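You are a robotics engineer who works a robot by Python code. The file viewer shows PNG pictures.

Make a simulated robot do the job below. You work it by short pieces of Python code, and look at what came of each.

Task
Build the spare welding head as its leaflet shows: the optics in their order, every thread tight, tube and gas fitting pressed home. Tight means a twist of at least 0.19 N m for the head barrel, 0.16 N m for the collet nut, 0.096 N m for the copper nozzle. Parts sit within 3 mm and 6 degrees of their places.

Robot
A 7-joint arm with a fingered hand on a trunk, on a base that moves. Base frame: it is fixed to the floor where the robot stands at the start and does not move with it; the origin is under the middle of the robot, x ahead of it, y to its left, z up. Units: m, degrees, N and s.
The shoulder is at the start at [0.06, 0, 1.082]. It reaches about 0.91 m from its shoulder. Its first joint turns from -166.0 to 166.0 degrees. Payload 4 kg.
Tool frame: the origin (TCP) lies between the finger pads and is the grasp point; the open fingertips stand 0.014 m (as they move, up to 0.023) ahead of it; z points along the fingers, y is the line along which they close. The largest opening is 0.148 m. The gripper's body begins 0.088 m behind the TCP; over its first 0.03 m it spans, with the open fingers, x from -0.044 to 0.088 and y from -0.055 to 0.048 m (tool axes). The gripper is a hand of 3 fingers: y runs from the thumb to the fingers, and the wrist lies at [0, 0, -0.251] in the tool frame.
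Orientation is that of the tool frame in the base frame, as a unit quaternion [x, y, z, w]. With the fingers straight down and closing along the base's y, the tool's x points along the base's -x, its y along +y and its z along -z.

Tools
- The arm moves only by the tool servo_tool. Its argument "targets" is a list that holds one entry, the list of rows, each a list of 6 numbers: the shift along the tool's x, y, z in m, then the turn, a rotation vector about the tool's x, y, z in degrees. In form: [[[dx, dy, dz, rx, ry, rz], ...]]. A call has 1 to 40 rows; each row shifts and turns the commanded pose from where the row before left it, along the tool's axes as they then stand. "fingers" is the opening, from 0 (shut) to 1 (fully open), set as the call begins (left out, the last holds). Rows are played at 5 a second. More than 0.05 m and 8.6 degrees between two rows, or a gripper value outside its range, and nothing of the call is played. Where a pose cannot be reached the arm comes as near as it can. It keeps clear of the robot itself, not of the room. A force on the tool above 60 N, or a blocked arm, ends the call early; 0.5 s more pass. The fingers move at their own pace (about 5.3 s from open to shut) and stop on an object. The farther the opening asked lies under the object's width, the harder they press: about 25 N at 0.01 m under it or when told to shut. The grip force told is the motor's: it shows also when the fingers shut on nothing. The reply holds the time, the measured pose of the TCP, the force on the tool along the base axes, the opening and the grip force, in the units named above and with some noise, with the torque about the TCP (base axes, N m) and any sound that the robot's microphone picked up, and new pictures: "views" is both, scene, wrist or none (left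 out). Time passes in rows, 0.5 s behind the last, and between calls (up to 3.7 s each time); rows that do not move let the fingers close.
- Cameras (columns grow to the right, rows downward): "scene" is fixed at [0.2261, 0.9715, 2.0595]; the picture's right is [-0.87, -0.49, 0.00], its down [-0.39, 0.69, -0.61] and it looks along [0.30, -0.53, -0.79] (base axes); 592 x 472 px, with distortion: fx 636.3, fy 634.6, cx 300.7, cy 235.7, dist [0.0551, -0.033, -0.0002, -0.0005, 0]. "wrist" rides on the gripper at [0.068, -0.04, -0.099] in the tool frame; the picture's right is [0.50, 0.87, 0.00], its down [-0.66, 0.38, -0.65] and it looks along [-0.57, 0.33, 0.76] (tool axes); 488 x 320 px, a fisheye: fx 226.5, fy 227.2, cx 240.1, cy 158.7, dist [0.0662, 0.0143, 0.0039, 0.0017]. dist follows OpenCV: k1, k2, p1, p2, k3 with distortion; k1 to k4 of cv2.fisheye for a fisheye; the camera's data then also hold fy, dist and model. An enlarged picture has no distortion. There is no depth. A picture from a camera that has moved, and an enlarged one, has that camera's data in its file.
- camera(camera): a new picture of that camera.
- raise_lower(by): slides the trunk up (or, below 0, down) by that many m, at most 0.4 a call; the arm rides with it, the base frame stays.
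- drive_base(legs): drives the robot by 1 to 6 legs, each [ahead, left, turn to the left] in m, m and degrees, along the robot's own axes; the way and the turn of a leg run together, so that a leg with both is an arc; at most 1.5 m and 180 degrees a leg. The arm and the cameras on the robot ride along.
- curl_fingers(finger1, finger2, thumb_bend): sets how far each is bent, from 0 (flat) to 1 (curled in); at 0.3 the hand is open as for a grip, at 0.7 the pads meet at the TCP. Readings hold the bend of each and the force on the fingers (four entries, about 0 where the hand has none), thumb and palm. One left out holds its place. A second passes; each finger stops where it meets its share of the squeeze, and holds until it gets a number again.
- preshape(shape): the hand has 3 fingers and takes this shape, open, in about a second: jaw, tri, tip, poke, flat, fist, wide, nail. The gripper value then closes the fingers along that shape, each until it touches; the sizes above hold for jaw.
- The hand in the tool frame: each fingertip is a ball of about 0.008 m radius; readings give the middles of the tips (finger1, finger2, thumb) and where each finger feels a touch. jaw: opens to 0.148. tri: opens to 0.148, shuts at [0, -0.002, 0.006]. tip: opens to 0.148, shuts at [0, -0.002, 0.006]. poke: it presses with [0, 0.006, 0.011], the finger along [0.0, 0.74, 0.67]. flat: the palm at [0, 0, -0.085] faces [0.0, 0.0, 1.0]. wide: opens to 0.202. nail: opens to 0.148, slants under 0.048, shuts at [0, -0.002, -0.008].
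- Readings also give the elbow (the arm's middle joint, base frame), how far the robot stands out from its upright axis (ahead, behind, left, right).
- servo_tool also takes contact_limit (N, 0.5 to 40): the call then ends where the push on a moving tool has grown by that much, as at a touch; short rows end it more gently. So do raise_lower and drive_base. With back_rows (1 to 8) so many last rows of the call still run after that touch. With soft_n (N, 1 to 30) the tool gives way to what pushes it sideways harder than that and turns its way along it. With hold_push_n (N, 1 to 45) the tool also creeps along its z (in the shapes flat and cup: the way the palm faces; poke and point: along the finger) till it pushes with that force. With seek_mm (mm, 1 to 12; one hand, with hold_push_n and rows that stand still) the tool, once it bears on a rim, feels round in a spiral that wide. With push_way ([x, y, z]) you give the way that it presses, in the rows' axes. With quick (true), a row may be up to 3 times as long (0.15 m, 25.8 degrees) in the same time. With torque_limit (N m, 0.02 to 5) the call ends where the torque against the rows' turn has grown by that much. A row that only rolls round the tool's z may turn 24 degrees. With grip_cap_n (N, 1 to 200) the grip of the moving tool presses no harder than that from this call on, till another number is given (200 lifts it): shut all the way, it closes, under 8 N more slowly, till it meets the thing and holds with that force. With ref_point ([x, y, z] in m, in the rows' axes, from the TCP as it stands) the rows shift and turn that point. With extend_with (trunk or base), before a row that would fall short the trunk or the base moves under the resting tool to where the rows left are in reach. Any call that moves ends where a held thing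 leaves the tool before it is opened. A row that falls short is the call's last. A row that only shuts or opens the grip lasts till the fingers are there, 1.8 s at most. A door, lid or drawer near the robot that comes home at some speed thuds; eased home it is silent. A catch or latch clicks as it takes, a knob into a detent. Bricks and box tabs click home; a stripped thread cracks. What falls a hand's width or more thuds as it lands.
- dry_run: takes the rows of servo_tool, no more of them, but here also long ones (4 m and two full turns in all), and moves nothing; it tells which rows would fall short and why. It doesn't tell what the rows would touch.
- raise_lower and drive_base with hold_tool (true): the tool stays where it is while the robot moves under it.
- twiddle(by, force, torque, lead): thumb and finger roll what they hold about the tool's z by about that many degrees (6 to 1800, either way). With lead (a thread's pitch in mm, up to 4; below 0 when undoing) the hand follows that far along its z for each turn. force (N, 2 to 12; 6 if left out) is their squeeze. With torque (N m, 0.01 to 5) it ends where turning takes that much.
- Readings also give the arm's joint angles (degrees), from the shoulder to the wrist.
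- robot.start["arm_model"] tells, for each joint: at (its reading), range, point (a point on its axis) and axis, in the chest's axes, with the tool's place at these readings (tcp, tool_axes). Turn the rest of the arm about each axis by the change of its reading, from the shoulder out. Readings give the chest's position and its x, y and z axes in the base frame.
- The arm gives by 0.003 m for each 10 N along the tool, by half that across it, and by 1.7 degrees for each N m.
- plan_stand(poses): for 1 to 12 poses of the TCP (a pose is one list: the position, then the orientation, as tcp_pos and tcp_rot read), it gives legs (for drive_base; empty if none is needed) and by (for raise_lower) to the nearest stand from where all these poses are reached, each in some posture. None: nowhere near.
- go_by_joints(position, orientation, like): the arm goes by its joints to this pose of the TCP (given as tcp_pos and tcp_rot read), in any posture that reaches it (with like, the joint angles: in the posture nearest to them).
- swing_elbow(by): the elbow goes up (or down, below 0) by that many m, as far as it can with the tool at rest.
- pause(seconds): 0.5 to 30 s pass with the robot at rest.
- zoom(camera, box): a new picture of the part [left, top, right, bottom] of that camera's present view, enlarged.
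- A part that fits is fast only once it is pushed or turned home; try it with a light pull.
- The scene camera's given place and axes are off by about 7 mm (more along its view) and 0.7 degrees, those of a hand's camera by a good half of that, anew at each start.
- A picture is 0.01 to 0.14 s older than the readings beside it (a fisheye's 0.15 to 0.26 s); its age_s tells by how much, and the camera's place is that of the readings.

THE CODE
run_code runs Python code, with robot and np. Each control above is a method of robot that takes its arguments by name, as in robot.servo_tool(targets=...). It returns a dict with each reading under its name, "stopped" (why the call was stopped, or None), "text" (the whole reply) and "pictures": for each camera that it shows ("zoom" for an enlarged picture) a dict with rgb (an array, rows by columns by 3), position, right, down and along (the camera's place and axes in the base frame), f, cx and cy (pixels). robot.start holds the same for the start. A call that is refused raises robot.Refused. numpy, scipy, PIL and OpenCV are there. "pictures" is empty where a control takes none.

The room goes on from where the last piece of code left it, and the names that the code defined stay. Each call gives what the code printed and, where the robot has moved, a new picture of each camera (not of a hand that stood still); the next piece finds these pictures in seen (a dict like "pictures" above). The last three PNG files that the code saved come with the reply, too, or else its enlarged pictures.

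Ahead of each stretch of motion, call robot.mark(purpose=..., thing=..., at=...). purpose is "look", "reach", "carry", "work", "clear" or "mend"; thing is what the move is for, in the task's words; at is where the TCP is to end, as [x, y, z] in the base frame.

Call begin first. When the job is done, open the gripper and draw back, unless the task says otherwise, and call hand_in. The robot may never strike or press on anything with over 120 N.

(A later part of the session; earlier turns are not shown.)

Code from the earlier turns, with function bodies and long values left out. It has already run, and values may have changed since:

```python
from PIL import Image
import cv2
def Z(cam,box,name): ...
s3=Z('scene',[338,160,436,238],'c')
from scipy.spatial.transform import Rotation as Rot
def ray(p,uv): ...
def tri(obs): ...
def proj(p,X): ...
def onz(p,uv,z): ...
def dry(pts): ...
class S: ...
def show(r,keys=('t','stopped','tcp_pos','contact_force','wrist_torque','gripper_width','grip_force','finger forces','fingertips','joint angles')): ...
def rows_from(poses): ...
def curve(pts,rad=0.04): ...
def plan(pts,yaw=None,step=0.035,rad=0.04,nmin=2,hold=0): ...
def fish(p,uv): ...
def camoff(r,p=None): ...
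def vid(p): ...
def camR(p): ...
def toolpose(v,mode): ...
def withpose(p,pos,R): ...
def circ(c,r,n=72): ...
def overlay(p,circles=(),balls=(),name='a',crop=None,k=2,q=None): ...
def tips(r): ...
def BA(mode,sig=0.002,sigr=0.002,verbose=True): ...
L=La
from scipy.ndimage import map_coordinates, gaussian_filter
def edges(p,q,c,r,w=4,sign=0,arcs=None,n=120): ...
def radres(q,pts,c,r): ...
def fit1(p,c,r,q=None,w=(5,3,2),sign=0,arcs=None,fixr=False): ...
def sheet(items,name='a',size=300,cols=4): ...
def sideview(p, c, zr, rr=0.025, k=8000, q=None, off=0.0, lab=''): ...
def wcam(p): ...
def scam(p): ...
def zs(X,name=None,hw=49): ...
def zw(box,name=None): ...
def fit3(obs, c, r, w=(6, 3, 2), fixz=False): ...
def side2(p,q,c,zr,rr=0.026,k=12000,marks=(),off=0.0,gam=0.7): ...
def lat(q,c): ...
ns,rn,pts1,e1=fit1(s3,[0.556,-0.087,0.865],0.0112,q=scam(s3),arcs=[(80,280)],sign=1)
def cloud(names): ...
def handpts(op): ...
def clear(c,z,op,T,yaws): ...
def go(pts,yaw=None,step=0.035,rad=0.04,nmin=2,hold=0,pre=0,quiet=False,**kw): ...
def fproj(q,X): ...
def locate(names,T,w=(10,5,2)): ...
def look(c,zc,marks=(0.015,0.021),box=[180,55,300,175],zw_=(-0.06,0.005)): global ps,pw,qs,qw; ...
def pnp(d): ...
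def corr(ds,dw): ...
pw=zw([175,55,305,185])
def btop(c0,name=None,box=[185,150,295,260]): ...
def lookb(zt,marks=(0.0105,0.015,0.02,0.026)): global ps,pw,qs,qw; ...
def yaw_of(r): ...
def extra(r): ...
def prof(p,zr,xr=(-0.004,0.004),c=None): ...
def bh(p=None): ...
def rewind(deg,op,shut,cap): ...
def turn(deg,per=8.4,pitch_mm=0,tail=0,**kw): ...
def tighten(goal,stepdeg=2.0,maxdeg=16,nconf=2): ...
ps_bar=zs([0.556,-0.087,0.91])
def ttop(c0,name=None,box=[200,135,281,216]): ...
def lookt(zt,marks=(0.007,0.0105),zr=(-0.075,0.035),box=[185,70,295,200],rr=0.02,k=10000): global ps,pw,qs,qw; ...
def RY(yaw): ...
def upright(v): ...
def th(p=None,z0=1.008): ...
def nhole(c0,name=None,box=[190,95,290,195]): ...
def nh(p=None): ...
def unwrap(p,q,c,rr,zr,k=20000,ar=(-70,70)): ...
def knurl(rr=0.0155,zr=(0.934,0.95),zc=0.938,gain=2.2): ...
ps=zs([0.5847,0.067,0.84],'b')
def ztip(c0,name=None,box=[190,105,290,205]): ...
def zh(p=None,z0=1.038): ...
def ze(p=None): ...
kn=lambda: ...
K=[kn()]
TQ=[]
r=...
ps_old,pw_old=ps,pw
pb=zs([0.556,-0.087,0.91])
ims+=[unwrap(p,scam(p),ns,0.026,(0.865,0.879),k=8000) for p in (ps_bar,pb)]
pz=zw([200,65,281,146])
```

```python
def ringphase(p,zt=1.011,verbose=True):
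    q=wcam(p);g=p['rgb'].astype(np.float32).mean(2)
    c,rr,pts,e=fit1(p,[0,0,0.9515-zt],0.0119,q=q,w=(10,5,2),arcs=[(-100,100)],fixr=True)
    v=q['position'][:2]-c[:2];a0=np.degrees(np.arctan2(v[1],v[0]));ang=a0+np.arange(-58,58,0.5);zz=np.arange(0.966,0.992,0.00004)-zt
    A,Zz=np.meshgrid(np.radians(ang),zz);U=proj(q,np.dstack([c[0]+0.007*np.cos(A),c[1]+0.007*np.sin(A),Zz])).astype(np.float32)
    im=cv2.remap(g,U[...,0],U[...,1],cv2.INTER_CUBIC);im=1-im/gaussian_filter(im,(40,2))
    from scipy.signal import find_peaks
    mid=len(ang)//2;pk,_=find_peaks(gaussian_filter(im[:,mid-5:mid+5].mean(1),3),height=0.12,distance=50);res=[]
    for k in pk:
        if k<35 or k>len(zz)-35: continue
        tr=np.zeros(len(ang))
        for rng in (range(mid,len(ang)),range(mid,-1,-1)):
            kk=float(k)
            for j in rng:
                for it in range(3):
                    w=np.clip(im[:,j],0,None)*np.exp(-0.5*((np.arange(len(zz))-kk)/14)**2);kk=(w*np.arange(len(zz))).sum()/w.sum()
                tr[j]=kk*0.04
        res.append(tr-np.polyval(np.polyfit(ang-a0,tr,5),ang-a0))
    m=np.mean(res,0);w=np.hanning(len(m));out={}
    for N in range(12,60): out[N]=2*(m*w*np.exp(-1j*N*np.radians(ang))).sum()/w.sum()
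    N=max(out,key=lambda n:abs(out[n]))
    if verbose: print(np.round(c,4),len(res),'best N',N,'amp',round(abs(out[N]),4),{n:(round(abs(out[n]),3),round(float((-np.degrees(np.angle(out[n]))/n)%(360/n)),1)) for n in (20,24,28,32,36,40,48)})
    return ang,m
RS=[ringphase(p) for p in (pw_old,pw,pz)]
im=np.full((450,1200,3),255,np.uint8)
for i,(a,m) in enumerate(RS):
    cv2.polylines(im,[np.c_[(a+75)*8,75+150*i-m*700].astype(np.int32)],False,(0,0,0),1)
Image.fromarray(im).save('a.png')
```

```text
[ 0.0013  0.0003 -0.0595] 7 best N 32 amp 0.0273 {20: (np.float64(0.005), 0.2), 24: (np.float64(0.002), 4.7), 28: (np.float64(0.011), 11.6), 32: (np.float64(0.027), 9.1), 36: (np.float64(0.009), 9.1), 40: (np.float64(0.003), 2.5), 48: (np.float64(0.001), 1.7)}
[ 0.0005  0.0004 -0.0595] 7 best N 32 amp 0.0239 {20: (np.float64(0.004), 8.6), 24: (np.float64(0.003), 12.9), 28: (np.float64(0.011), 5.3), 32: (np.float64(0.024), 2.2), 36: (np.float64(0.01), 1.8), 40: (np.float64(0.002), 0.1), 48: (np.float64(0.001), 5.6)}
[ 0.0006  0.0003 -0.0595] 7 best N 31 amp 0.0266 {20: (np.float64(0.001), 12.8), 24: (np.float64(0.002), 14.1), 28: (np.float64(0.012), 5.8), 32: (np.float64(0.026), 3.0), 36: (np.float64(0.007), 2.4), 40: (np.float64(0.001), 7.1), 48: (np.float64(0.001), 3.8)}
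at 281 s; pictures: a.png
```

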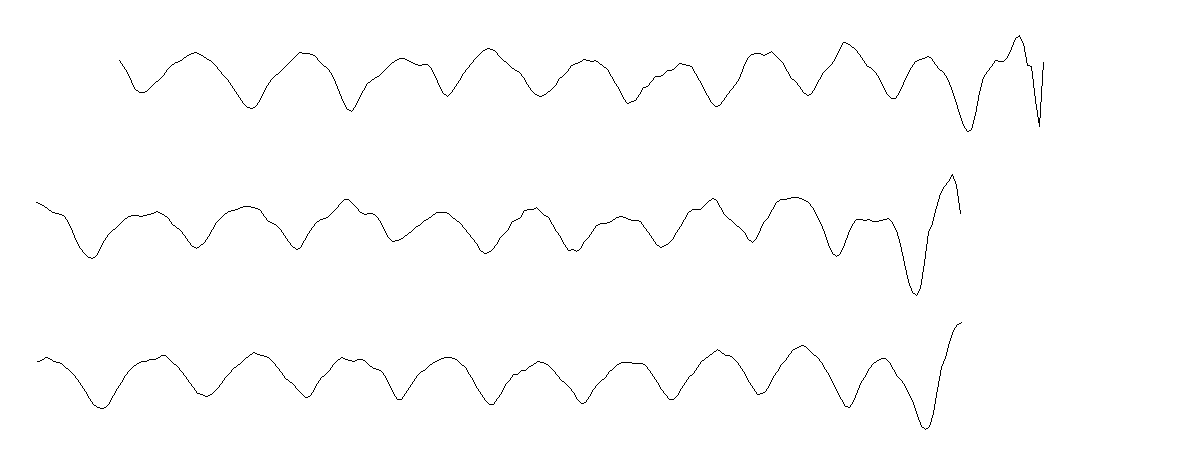

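```python
def wk(p,zt=1.011):
    q=wcam(p);c,rr,pts,e=fit1(p,[0,0,0.9515-zt],0.0119,q=q,w=(10,5,2),arcs=[(-100,100)],fixr=True)
    A,Zz=np.meshgrid(np.radians(np.arange(-110,30,0.125)),np.arange(1.012,0.996,-0.000125)-zt)
    U=proj(q,np.dstack([c[0]+0.01*np.cos(A),c[1]+0.01*np.sin(A),Zz])).astype(np.float32);return np.clip(cv2.remap(p['rgb'],U[...,0],U[...,1],cv2.INTER_CUBIC)*1.5,0,255).astype(np.uint8)
pz0=pz;K=[kn()]
r=turn(40,per=5,torque_limit=0.115,views='wrist')
pz1=zw([200,65,281,146]);ringphase(pz0);ringphase(pz1);K.append(kn())
Image.fromarray(np.vstack([wk(p) for p in (pw_old,pz0,pz1)]+K)).save('a.png')
```

```text
{'t': 282.5, 'stopped': 'stopped in row 4: the torque grew by the amount asked; the commanded pose is now the measured one', 'tcp_pos': [0.5548, -0.0841, 1.0111], 'contact_force': [-1.2, -0.1, 0.4], 'wrist_torque': [0.0, 0.0, 0.15], 'gripper_width': 0.0171, 'grip_force': 25.2, 'finger forces': [23.8, 22.6, 0.0, 0.1, 24.7, 0.0], 'fingertips': [[0.0157, 0.0058, 0.0042], [-0.0116, 0.0081, 0.0052], [0.0002, -0.0153, 0.0052]], 'joint angles': [-22.9, 36.7, -49.7, 86.2, 29.4, 70.7, 118.3]}
  yaw,tilt [120.5107  -0.128    0.455 ]  cmd [ 0.555  -0.086   1.0111]
  > stopped in row 4: the torque grew by the amount asked; the commanded pose is now the measured one
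[ 0.0006  0.0003 -0.0595] 7 best N 31 amp 0.0266 {20: (np.float64(0.001), 12.8), 24: (np.float64(0.002), 14.1), 28: (np.float64(0.012), 5.8), 32: (np.float64(0.026), 3.0), 36: (np.float64(0.007), 2.4), 40: (np.float64(0.001), 7.1), 48: (np.float64(0.001), 3.8)}
[ 0.0012 -0.0004 -0.0595] 8 best N 31 amp 0.0232 {20: (np.float64(0.003), 11.1), 24: (np.float64(0.004), 13.4), 28: (np.float64(0.012), 2.7), 32: (np.float64(0.023), 9.2), 36: (np.float64(0.009), 6.0), 40: (np.float64(0.004), 6.1), 48: (np.float64(0.002), 0.8)}
at 283 s; pictures: scene, wrist, a.png
```

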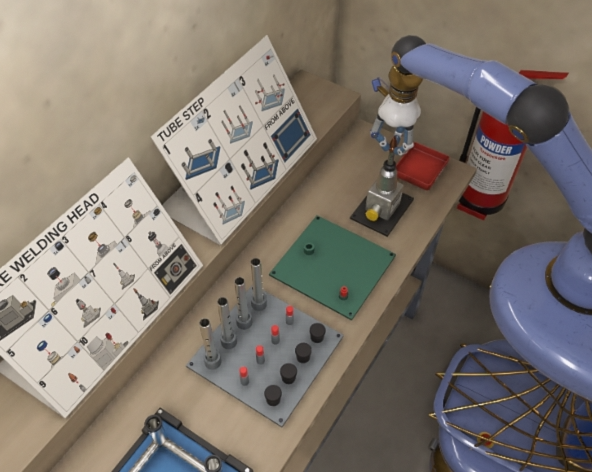

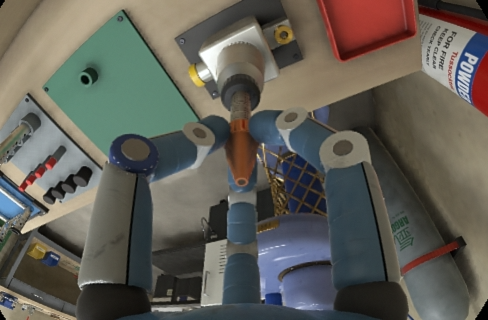

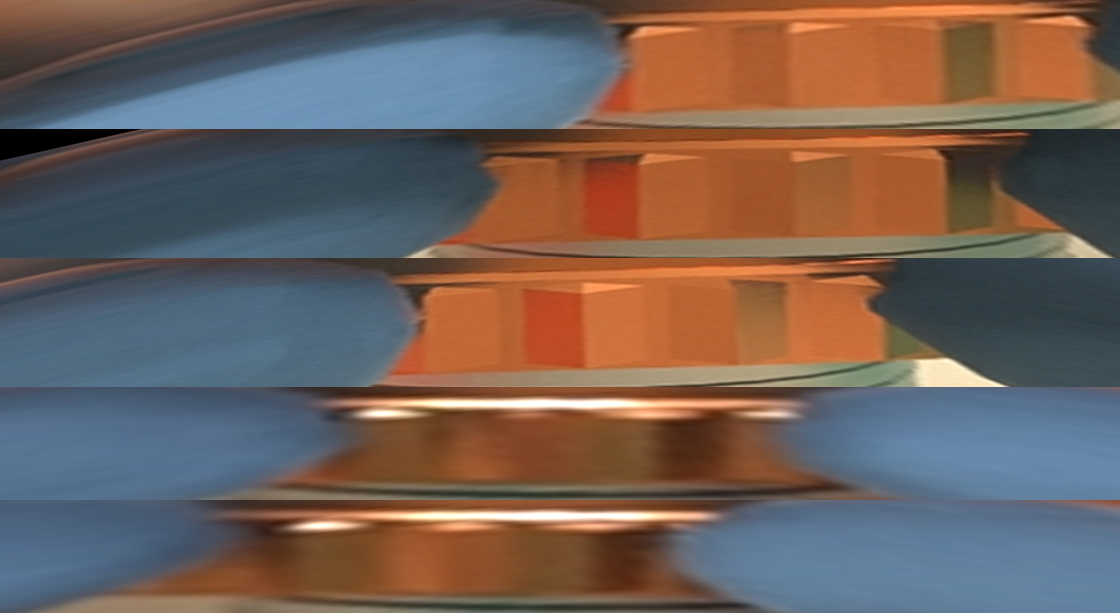

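```python
print([(x['t'],x['wrist_torque'][2]) for x in (robot.pause(seconds=0.5) for _ in range(2))])
pz2=zw([200,65,281,146]);ringphase(pz2)
r=go([S.p+[0,0,0.0013]],step=0.001,hold=2);zh(None,1.038)
pz3=zw([200,65,281,146]);ringphase(pz3)
Image.fromarray(np.vstack([wk(p) for p in (pz0,pz1,pz2,pz3)])).save('a.png')
```

```text
[(283.0, 0.11), (283.5, 0.12)]
[ 0.0008 -0.     -0.0595] 7 best N 32 amp 0.0237 {20: (np.float64(0.001), 1.7), 24: (np.float64(0.002), 6.8), 28: (np.float64(0.01), 9.3), 32: (np.float64(0.024), 3.6), 36: (np.float64(0.008), 1.3), 40: (np.float64(0.002), 1.7), 48: (np.float64(0.001), 5.7)}
{'t': 285.0, 'stopped': None, 'tcp_pos': [0.5554, -0.0857, 1.0131], 'contact_force': [-0.2, -1.5, -2.0], 'wrist_torque': [-0.03, 0.0, 0.05], 'gripper_width': 0.0165, 'grip_force': 25.4, 'finger forces': [21.1, 23.3, 0.1, 0.0, 23.0, 0.0], 'fingertips': [[0.0128, 0.0091, 0.0049], [-0.0138, 0.0063, 0.0052], [0.0006, -0.0139, 0.0044]], 'joint angles': [-22.8, 36.7, -49.8, 86.0, 29.3, 71.0, 118.4]}
  yaw,tilt [120.411   -0.0714   0.3552]  cmd [ 0.555  -0.086   1.0124]
  > mean force: [-0.18, -1.09, -0.19]
nozzle tip z 1037.53 lat 0.33 r 1.81
[ 0.0006  0.0001 -0.0595] 7 best N 32 amp 0.0259 {20: (np.float64(0.001), 6.6), 24: (np.float64(0.003), 0.3), 28: (np.float64(0.012), 4.1), 32: (np.float64(0.026), 10.2), 36: (np.float64(0.007), 7.0), 40: (np.float64(0.002), 7.4), 48: (np.float64(0.001), 1.9)}
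at 285 s; pictures: scene, wrist, a.png
```

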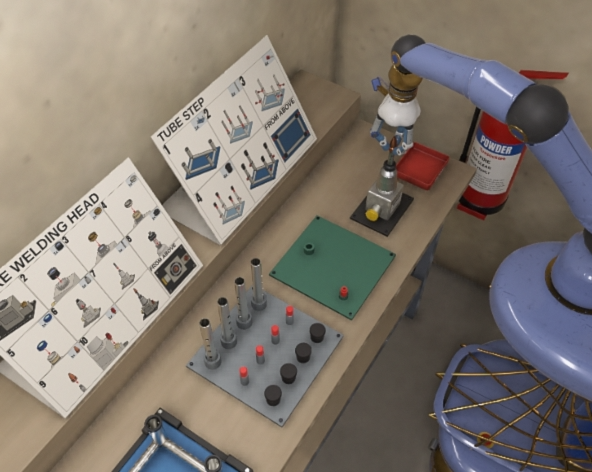

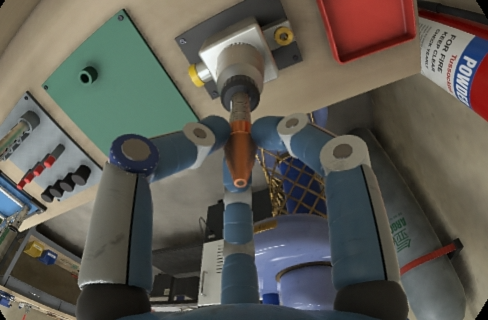

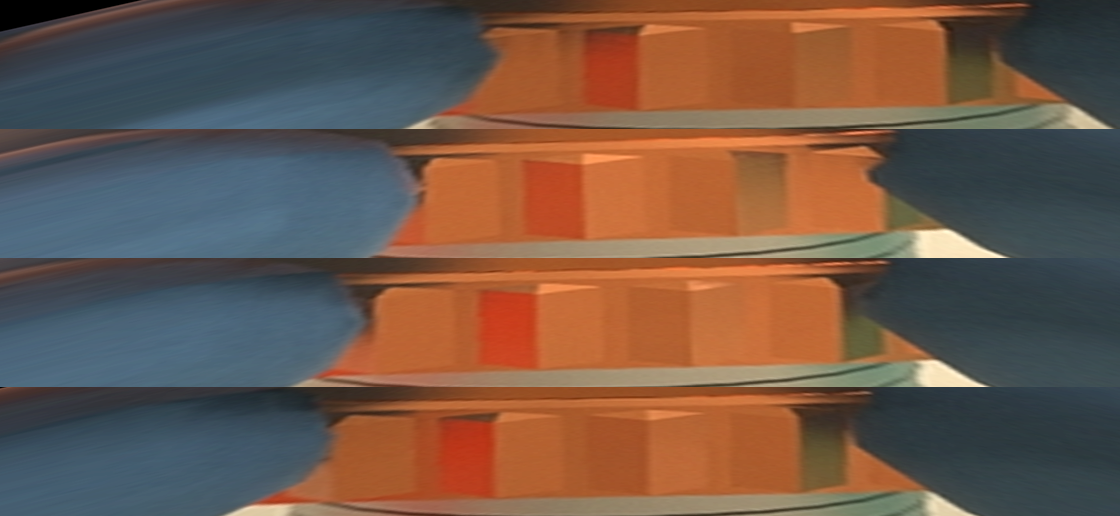

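```python
r=go([S.p+[0,0,0.0014]],step=0.001,hold=3);zh(None,1.038)
# clearance at the gas port
bc=np.array([0.556,-0.087]);ang=np.degrees(np.arctan2(*(L['P2']-L['P1'])[[1,0]]))-90;print('body yaw',ang)
q=scam(s3);print([onz(q,uv,0.865)[:2] for uv in ((262,91),(398,147),(325,256),(178,196))])
```

```text
{'t': 287.0, 'stopped': None, 'tcp_pos': [0.5542, -0.0852, 1.0157], 'contact_force': [0.4, 0.1, -1.9], 'wrist_torque': [0.01, -0.05, 0.0], 'gripper_width': 0.0173, 'grip_force': 25.2, 'finger forces': [24.8, 19.8, 0.0, 0.0, 25.3, 0.1], 'fingertips': [[0.0163, 0.0056, 0.0055], [-0.0094, 0.009, 0.0044], [0.0006, -0.0139, 0.0044]], 'joint angles': [-22.9, 36.5, -49.9, 85.8, 29.2, 71.2, 118.6]}
  yaw,tilt [120.4113  -0.1283   0.4546]  cmd [ 0.555  -0.086   1.0138]
  > mean force: [0.16, -0.01, -0.82]
  > heard: pop
nozzle tip z 1043.58 lat -0.31 r 1.77
body yaw -3.4716557130629297
[array([ 0.5834, -0.121 ]), array([ 0.5204, -0.1199]), array([ 0.5223, -0.0495]), array([ 0.5888, -0.0496])]
at 287 s; pictures: scene, wrist, 427_zoom.png
```

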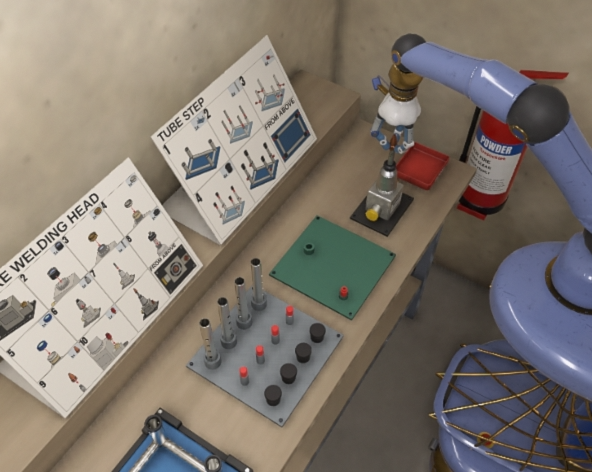

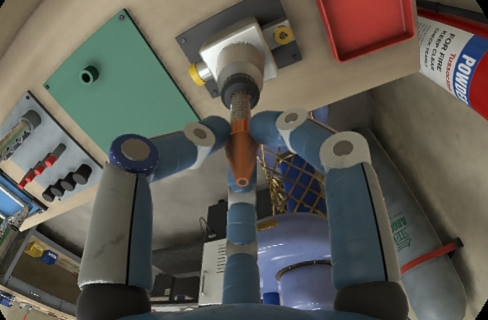

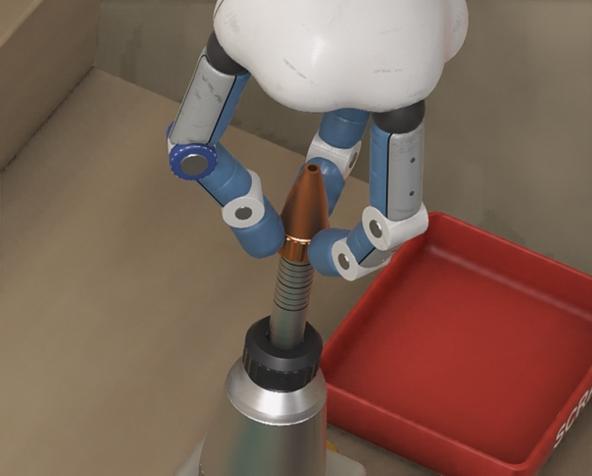

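```python
ps_old=ps
lookt(1.014,marks=(0.007,0.0103),zr=(-0.09,0.04),box=[185,55,295,200],k=8000)
Image.fromarray(np.hstack([side2(p,scam(p),ns,(0.915,1.05),rr=0.02,k=8000,marks=(0.007,)) for p in (ps_old,ps)])).save('c.png')
```

```text
at 287 s; pictures: a.png, b.png, c.png
```

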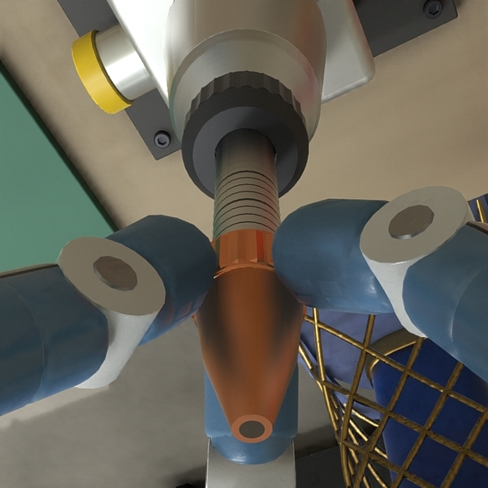

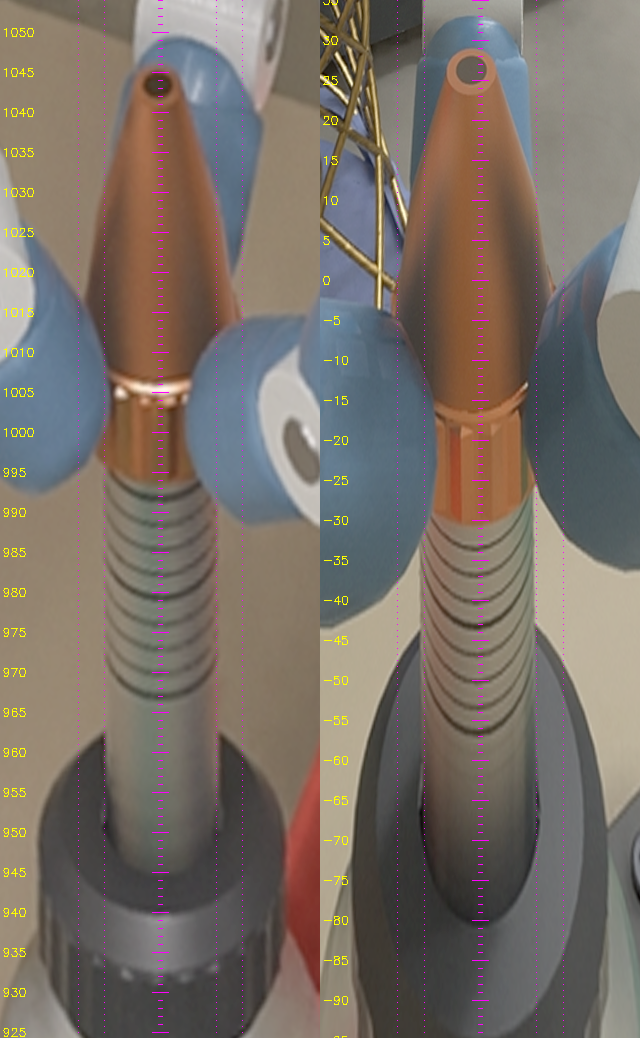

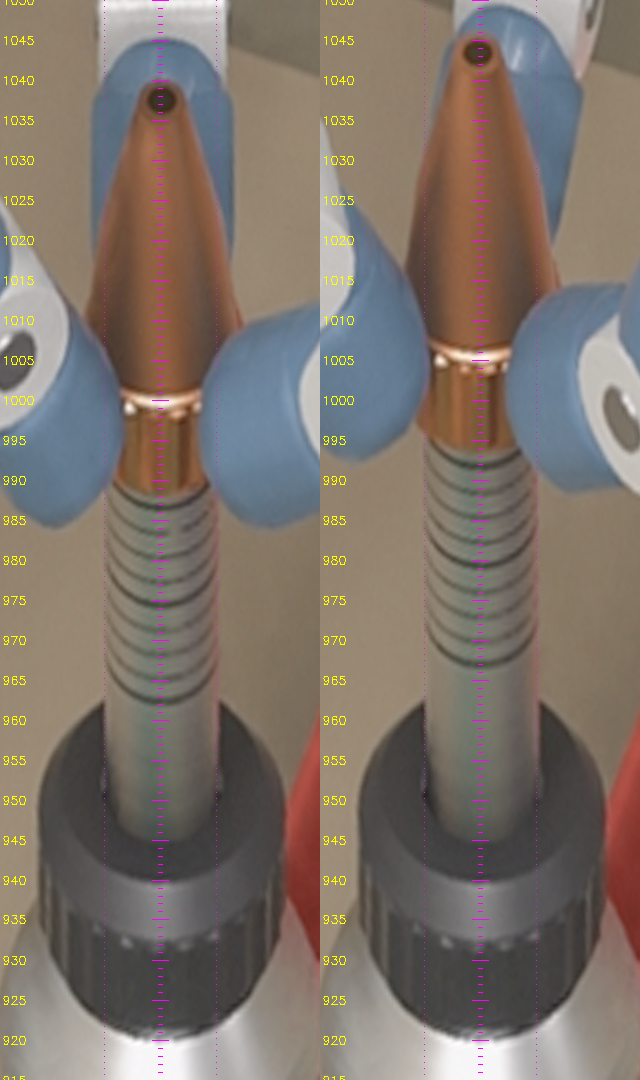

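```python
robot.mark(purpose='mend',thing='tube',at=[0.555,-0.086,1.011])
r=go([S.p+[0,0.0005,0.007]],step=0.003,contact_limit=5);zh(None,1.05)
r=go([S.p+[0,0,-0.0175]],step=0.002,contact_limit=15,views='wrist');zh(None,1.039)
lookt(1.014,marks=(0.007,0.0103),zr=(-0.09,0.04),box=[185,55,295,200],k=8000)
```

```text
{'t': 288.2, 'stopped': None, 'tcp_pos': [0.5528, -0.0862, 1.0214], 'contact_force': [0.3, -1.0, -1.3], 'wrist_torque': [-0.02, -0.01, 0.01], 'gripper_width': 0.0173, 'grip_force': 24.9, 'finger forces': [21.5, 24.3, 0.0, 0.0, 24.0, 0.0], 'fingertips': [[0.0145, 0.0077, 0.0052], [-0.0126, 0.0069, 0.0056], [0.0006, -0.0139, 0.0044]], 'joint angles': [-23.1, 36.0, -50.1, 85.4, 28.8, 71.9, 118.9]}
  yaw,tilt [120.4116  -0.2277   0.3977]  cmd [ 0.555  -0.0855  1.0208]
nozzle tip z 1045.36 lat 0.02 r 1.68
{'t': 291.1, 'stopped': None, 'tcp_pos': [0.5529, -0.0858, 1.0095], 'contact_force': [-0.3, 0.3, 11.6], 'wrist_torque': [-0.01, -0.01, 0.01], 'gripper_width': 0.0177, 'grip_force': 24.9, 'finger forces': [25.9, 23.5, 0.0, 0.0, 26.7, 0.0], 'fingertips': [[0.0143, 0.0069, 0.0055], [-0.0116, 0.0077, 0.0037], [0.0006, -0.0139, 0.0044]], 'joint angles': [-22.8, 36.8, -49.5, 86.4, 29.5, 70.1, 118.5]}
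  yaw,tilt [120.4118  -0.4265   0.2838]  cmd [ 0.555  -0.0855  1.0033]
nozzle tip z 1037.21 lat 0.4 r 1.81
at 291 s; pictures: scene, wrist, a.png, c.png, b.png
```

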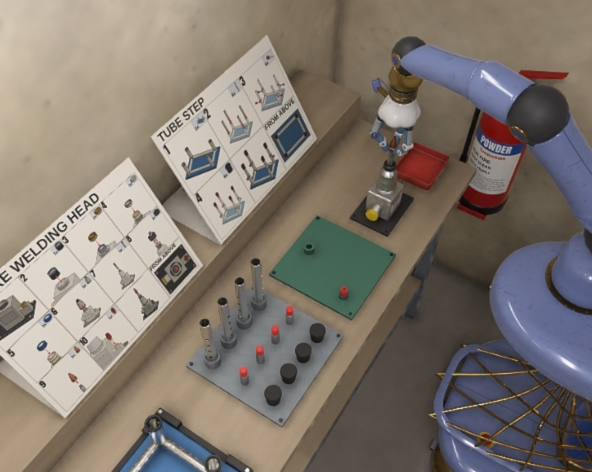

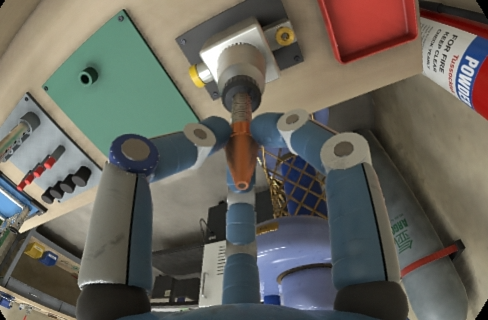

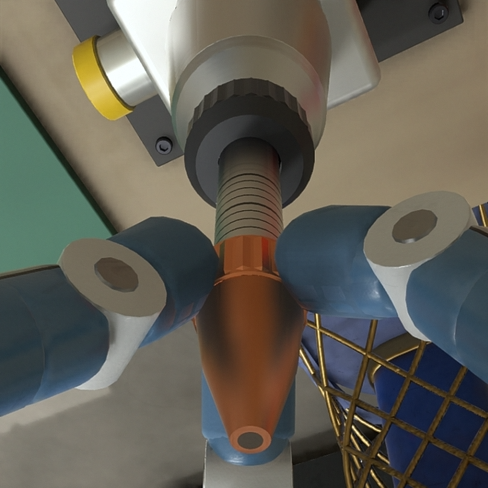

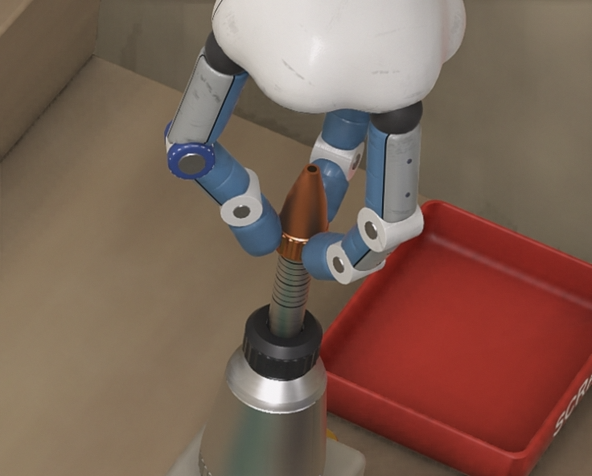

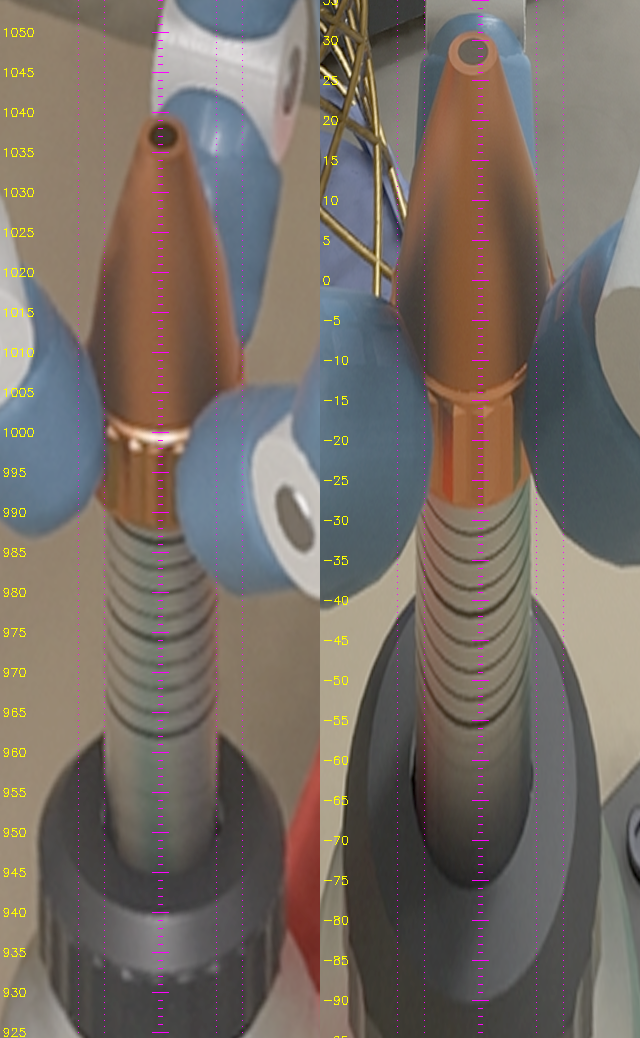

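```python
r=go([S.p+[0,0,0.0052]],step=0.003,hold=2)
r=go([S.p+[0,0,0.005]],step=0.001,contact_limit=3.5,hold=2);zh(None,1.04)
```

```text
{'t': 292.2, 'stopped': None, 'tcp_pos': [0.5548, -0.0847, 1.0101], 'contact_force': [0.5, 0.0, 3.0], 'wrist_torque': [-0.02, 0.0, 0.0], 'gripper_width': 0.0177, 'grip_force': 25.4, 'finger forces': [25.4, 23.7, 0.1, 0.0, 25.4, 0.1], 'fingertips': [[0.0143, 0.0069, 0.0055], [-0.0116, 0.0077, 0.0037], [0.0006, -0.0139, 0.0044]], 'joint angles': [-22.8, 36.8, -49.5, 86.1, 29.4, 70.5, 118.5]}
  yaw,tilt [120.5107  -0.128    0.455 ]  cmd [ 0.555  -0.0855  1.0085]
  > mean force: [0.18, -0.85, 4.12]
{'t': 294.2, 'stopped': None, 'tcp_pos': [0.5549, -0.0852, 1.0142], 'contact_force': [-0.2, 0.7, -1.0], 'wrist_torque': [-0.01, 0.04, -0.03], 'gripper_width': 0.0177, 'grip_force': 25.3, 'finger forces': [22.8, 23.5, 0.0, 0.1, 24.0, 0.1], 'fingertips': [[0.0135, 0.008, 0.0055], [-0.0128, 0.0064, 0.0045], [0.0006, -0.0139, 0.0044]], 'joint angles': [-22.9, 36.5, -49.7, 85.9, 29.1, 71.1, 118.8]}
  yaw,tilt [120.4113  -0.1283   0.4546]  cmd [ 0.555  -0.0855  1.0135]
  > mean force: [-0.27, -0.2, -0.95]
nozzle tip z 1039.41 lat 0.99 r 1.82
at 294 s; pictures: scene, wrist, 440_zoom.png
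```

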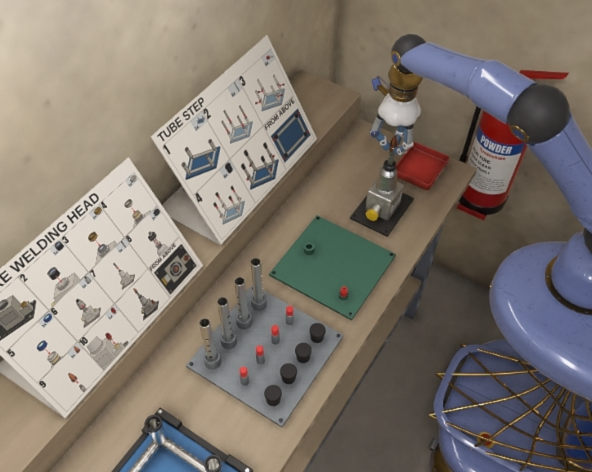

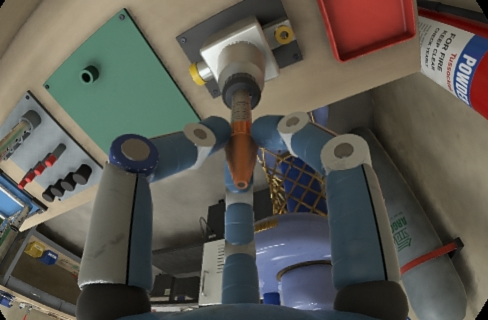

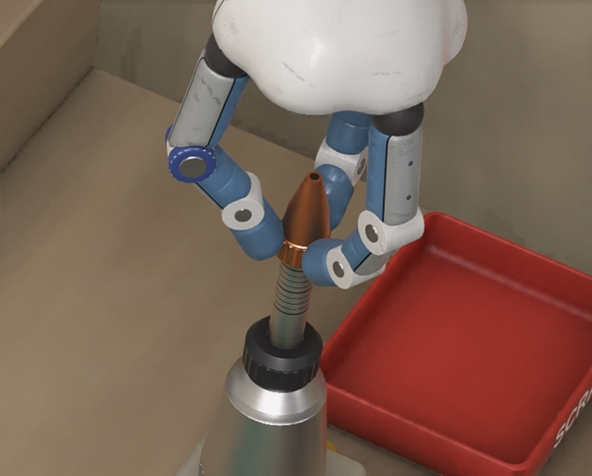

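```python
r=go([S.p+[0.0003,0,0.031]],step=0.004,contact_limit=5,hold=2,grip_cap_n=18,views='wrist')
lookt(1.03,marks=(0.007,0.0103),zr=(-0.1,0.045),box=[185,55,295,200],k=8000)
```

```text
{'t': 297.0, 'stopped': None, 'tcp_pos': [0.5547, -0.0846, 1.0444], 'contact_force': [0.2, 0.6, -0.4], 'wrist_torque': [0.02, -0.01, 0.01], 'gripper_width': 0.0168, 'grip_force': 17.8, 'finger forces': [16.5, 16.3, 0.0, 0.0, 16.9, 0.0], 'fingertips': [[0.0139, 0.0075, 0.0053], [-0.0128, 0.0064, 0.0045], [0.0005, -0.015, 0.005]], 'joint angles': [-22.9, 34.8, -50.5, 82.6, 27.6, 75.4, 120.0]}
  yaw,tilt [120.4113  -0.1283   0.4546]  cmd [ 0.5553 -0.0855  1.0445]
  > mean force: [0.04, 0.13, -0.83]
at 297 s; pictures: scene, wrist, a.png, c.png, b.png
```

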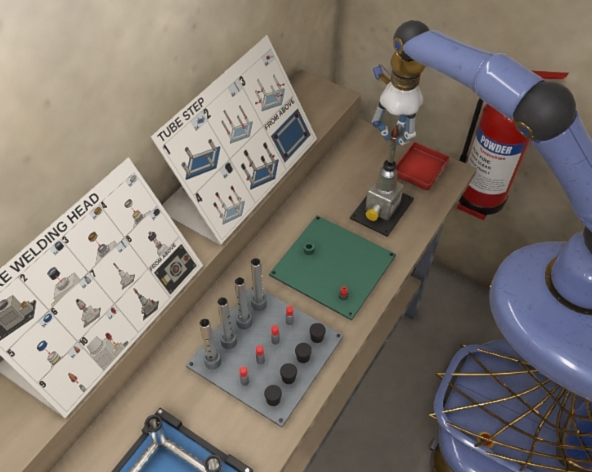

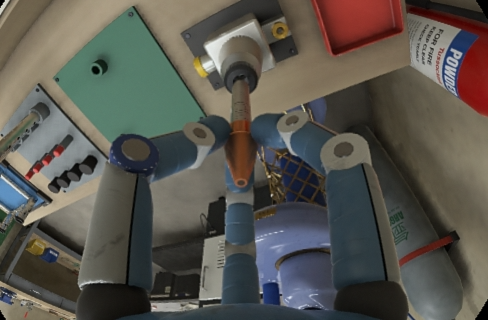

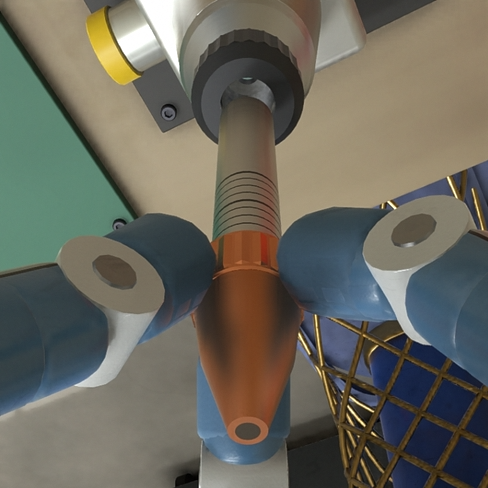

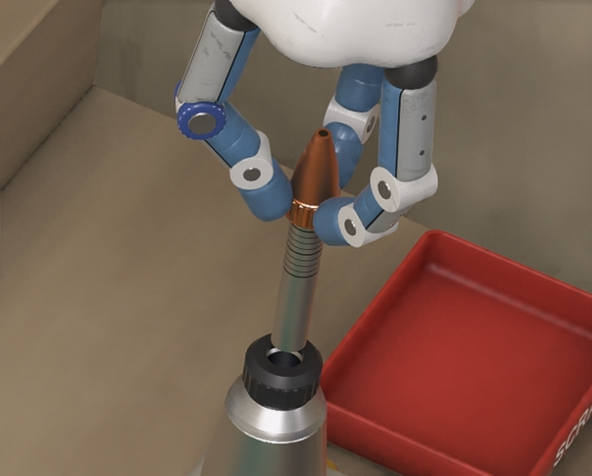

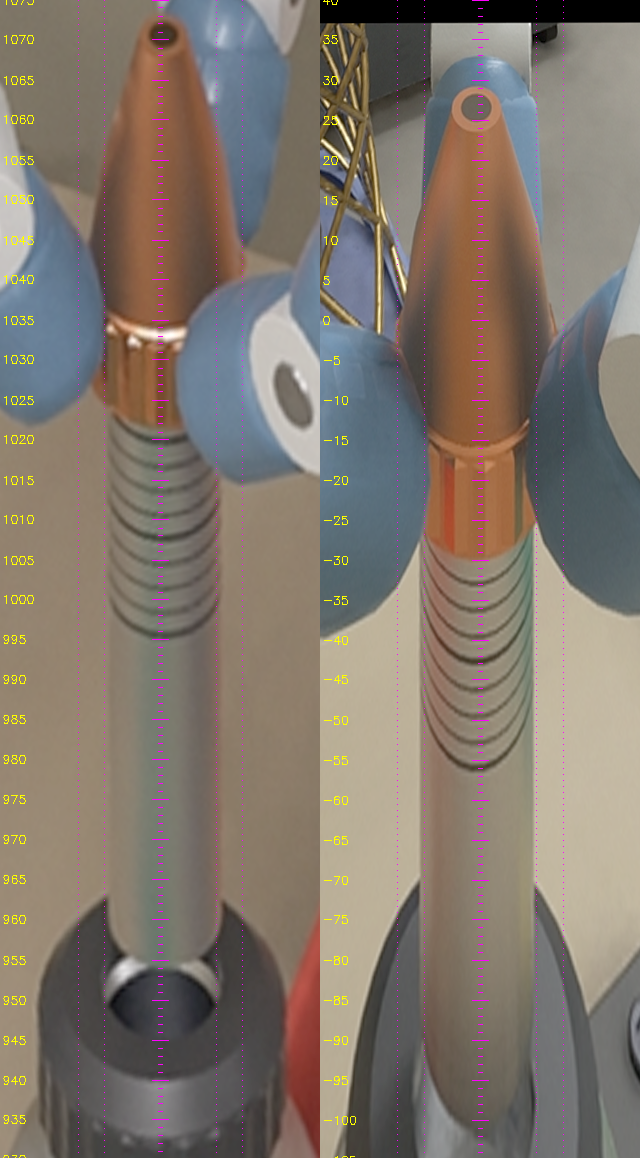

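```python
d=corr(-0.2,-0.2);a=S.p+[d[0],d[1],-0.003]
r=go([a,a+[0,0,-0.035]],step=0.0028,rad=0.001,contact_limit=7,views='wrist');zh(None,1.039)
lookt(1.014,marks=(0.007,0.0103),zr=(-0.09,0.04),box=[185,55,295,200],k=8000)
```

```text
corr [ 0.0003 -0.0004]
{'t': 301.5, 'stopped': "stopped in row 19: the force on the tool changed by as much as was asked; the commanded pose now lies on the row's line, as far along as the tool got", 'tcp_pos': [0.5546, -0.0851, 1.0112], 'contact_force': [-0.1, 0.3, 2.1], 'wrist_torque': [0.03, 0.01, 0.05], 'gripper_width': 0.0174, 'grip_force': 18.0, 'finger forces': [17.3, 17.3, 0.0, 0.0, 17.2, 0.0], 'fingertips': [[0.0127, 0.0079, 0.005], [-0.0128, 0.0064, 0.0045], [0.0005, -0.015, 0.005]], 'joint angles': [-22.6, 36.6, -49.2, 86.1, 29.0, 70.6, 118.8]}
  yaw,tilt [120.4113  -0.1283   0.4546]  cmd [ 0.5556 -0.0859  1.0117]
  > stopped in row 19: the force on the tool changed by as much as was asked; the commanded pose now lies on the row's line, as far along as the tool got
nozzle tip z 1036.27 lat -0.16 r 1.81
at 301 s; pictures: scene, wrist, a.png, c.png, b.png
```

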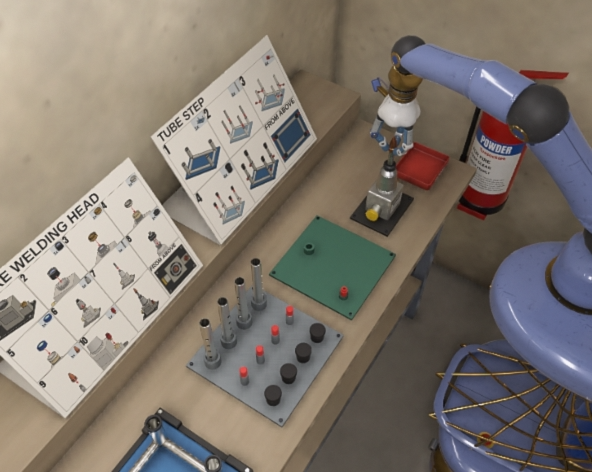

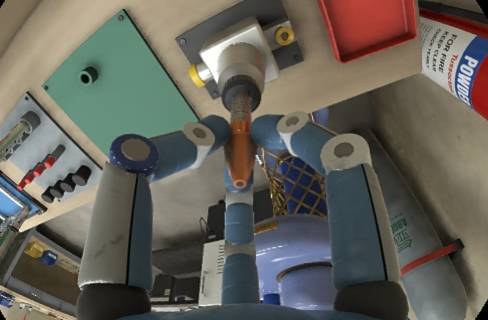

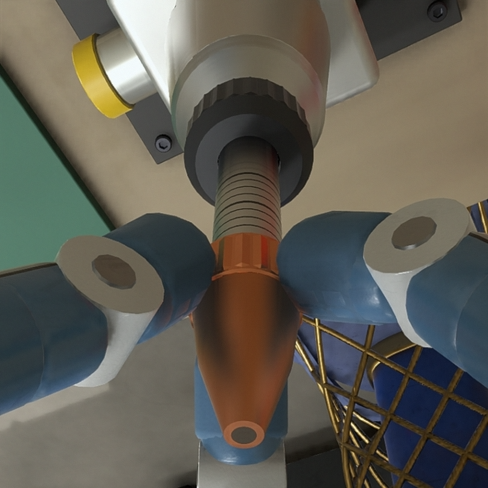

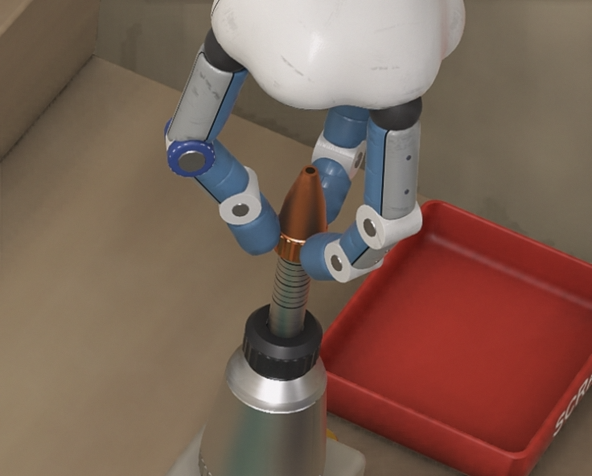

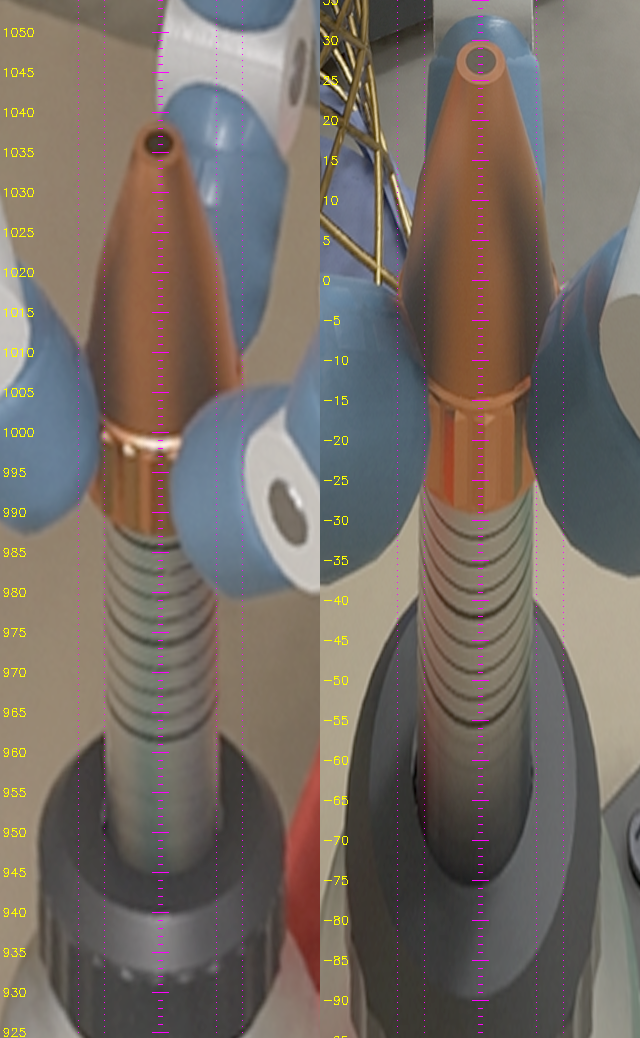

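```python
a=S.p+[0.0,-0.0009,0]
r=go([a,a+[0,0,-0.0095]],step=0.0016,rad=0.0003,contact_limit=22,grip_cap_n=200,hold=2,views='wrist');zh(None,1.038)
lookt(1.014,marks=(0.007,0.0103),zr=(-0.09,0.04),box=[185,55,295,200],k=8000)
```

```text
{'t': 303.8, 'stopped': None, 'tcp_pos': [0.5546, -0.0866, 1.0084], 'contact_force': [0.4, 0.8, 17.6], 'wrist_torque': [0.04, -0.04, -0.01], 'gripper_width': 0.0178, 'grip_force': 24.8, 'finger forces': [25.9, 25.6, 0.0, 0.0, 26.3, 0.0], 'fingertips': [[0.0129, 0.0061, 0.0038], [-0.0116, 0.007, 0.0043], [0.0, -0.0141, 0.0048]], 'joint angles': [-22.4, 36.6, -49.0, 86.5, 29.3, 69.9, 118.4]}
  yaw,tilt [120.5119  -0.4834   0.3839]  cmd [ 0.5556 -0.0868  1.0022]
  > mean force: [0.57, 0.39, 17.89]
nozzle tip z 1037.55 lat 0.65 r 1.82
at 304 s; pictures: scene, wrist, a.png, c.png, b.png
```

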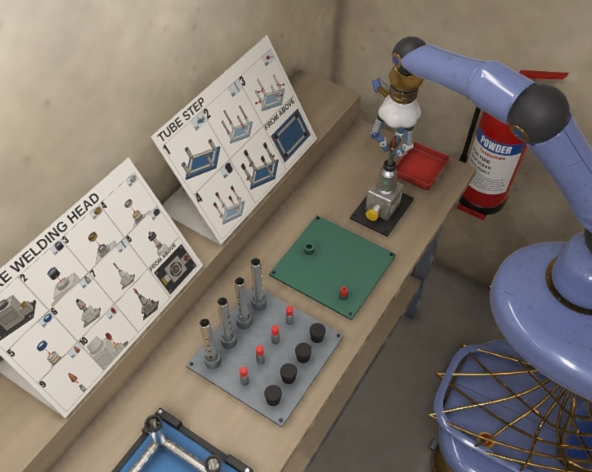

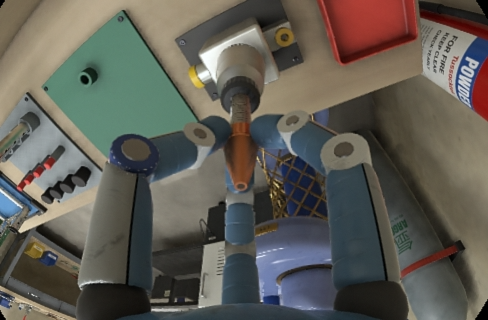

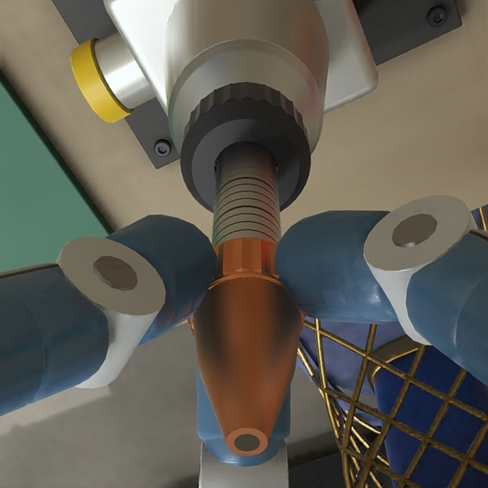

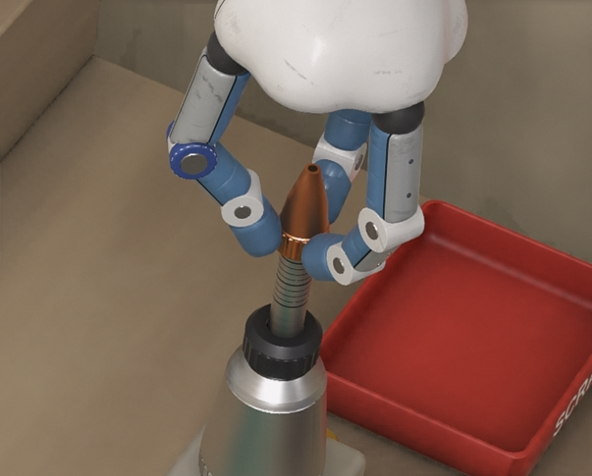

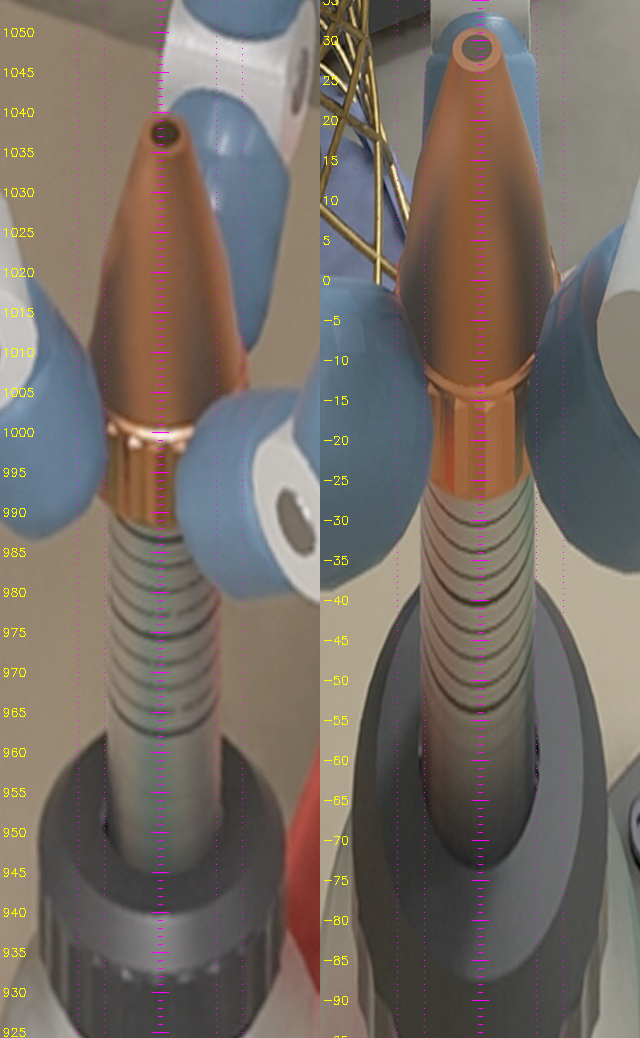

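```python
robot.mark(purpose='mend',thing='tube',at=[0.5556,-0.0866,0.98])
r=go([S.p+[0,0,0.0085]],step=0.005,quiet=True)
r=robot.servo_tool(targets=[[[0]*6]],fingers=0.21);show(r);extra(r);zh(None,1.038)
r=go([S.p+[0.0002,0.0002,-0.030]],step=0.012)
r=robot.servo_tool(targets=[[[0]*6]*2],fingers=0.0,grip_cap_n=22,views='wrist');show(r);extra(r)
lookt(1.0,marks=(0.007,0.0103),zr=(-0.06,0.065),box=[175,85,305,245],k=8000)
```

```text
{'t': 305.8, 'stopped': None, 'tcp_pos': [0.5542, -0.0857, 1.01], 'contact_force': [-0.5, -0.4, 0.4], 'wrist_torque': [0.01, 0.0, -0.01], 'gripper_width': 0.0322, 'grip_force': 0.0, 'finger forces': [0.1, 0.0, 0.1, 0.0, 0.0, 0.0], 'fingertips': [[0.0208, 0.0109, 0.0052], [-0.02, 0.0113, 0.0053], [-0.0001, -0.0228, 0.0059]], 'joint angles': [-22.4, 36.6, -49.0, 86.2, 29.0, 70.4, 118.7]}
  yaw,tilt [120.4113  -0.1283   0.4546]  cmd [ 0.5556 -0.0868  1.0107]
  > mean force: [0.11, 0.03, 1.36]
nozzle tip z 1037.55 lat 0.53 r 1.78
{'t': 307.2, 'stopped': None, 'tcp_pos': [0.5534, -0.0863, 0.9779], 'contact_force': [0.6, 0.5, -1.0], 'wrist_torque': [-0.01, -0.01, 0.0], 'gripper_width': 0.0314, 'grip_force': 0.1, 'finger forces': [0.0, 0.1, 0.1, 0.1, 0.0, 0.0], 'fingertips': [[0.0209, 0.0124, 0.0056], [-0.02, 0.0123, 0.0066], [-0.0001, -0.0228, 0.0059]], 'joint angles': [-21.8, 38.4, -47.6, 89.2, 30.6, 66.1, 117.2]}
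  yaw,tilt [120.4113  -0.1283   0.4546]  cmd [ 0.5558 -0.0866  0.9807]
{'t': 308.8, 'stopped': None, 'tcp_pos': [0.5534, -0.0863, 0.9778], 'contact_force': [0.2, 0.6, -0.1], 'wrist_torque': [0.0, 0.01, -0.02], 'gripper_width': 0.0102, 'grip_force': 21.6, 'finger forces': [20.1, 19.5, 0.1, 0.0, 20.2, 0.1], 'fingertips': [[0.0101, 0.0059, 0.0063], [-0.0094, 0.0055, 0.0053], [0.0006, -0.0114, 0.0052]], 'joint angles': [-21.9, 38.4, -47.6, 89.2, 30.6, 66.1, 117.2]}
  yaw,tilt [120.4113  -0.1283   0.4546]  cmd [ 0.5558 -0.0866  0.9807]
  > mean force: [-0.02, -0.15, 0.16]
at 309 s; pictures: scene, wrist, a.png, c.png, b.png
```

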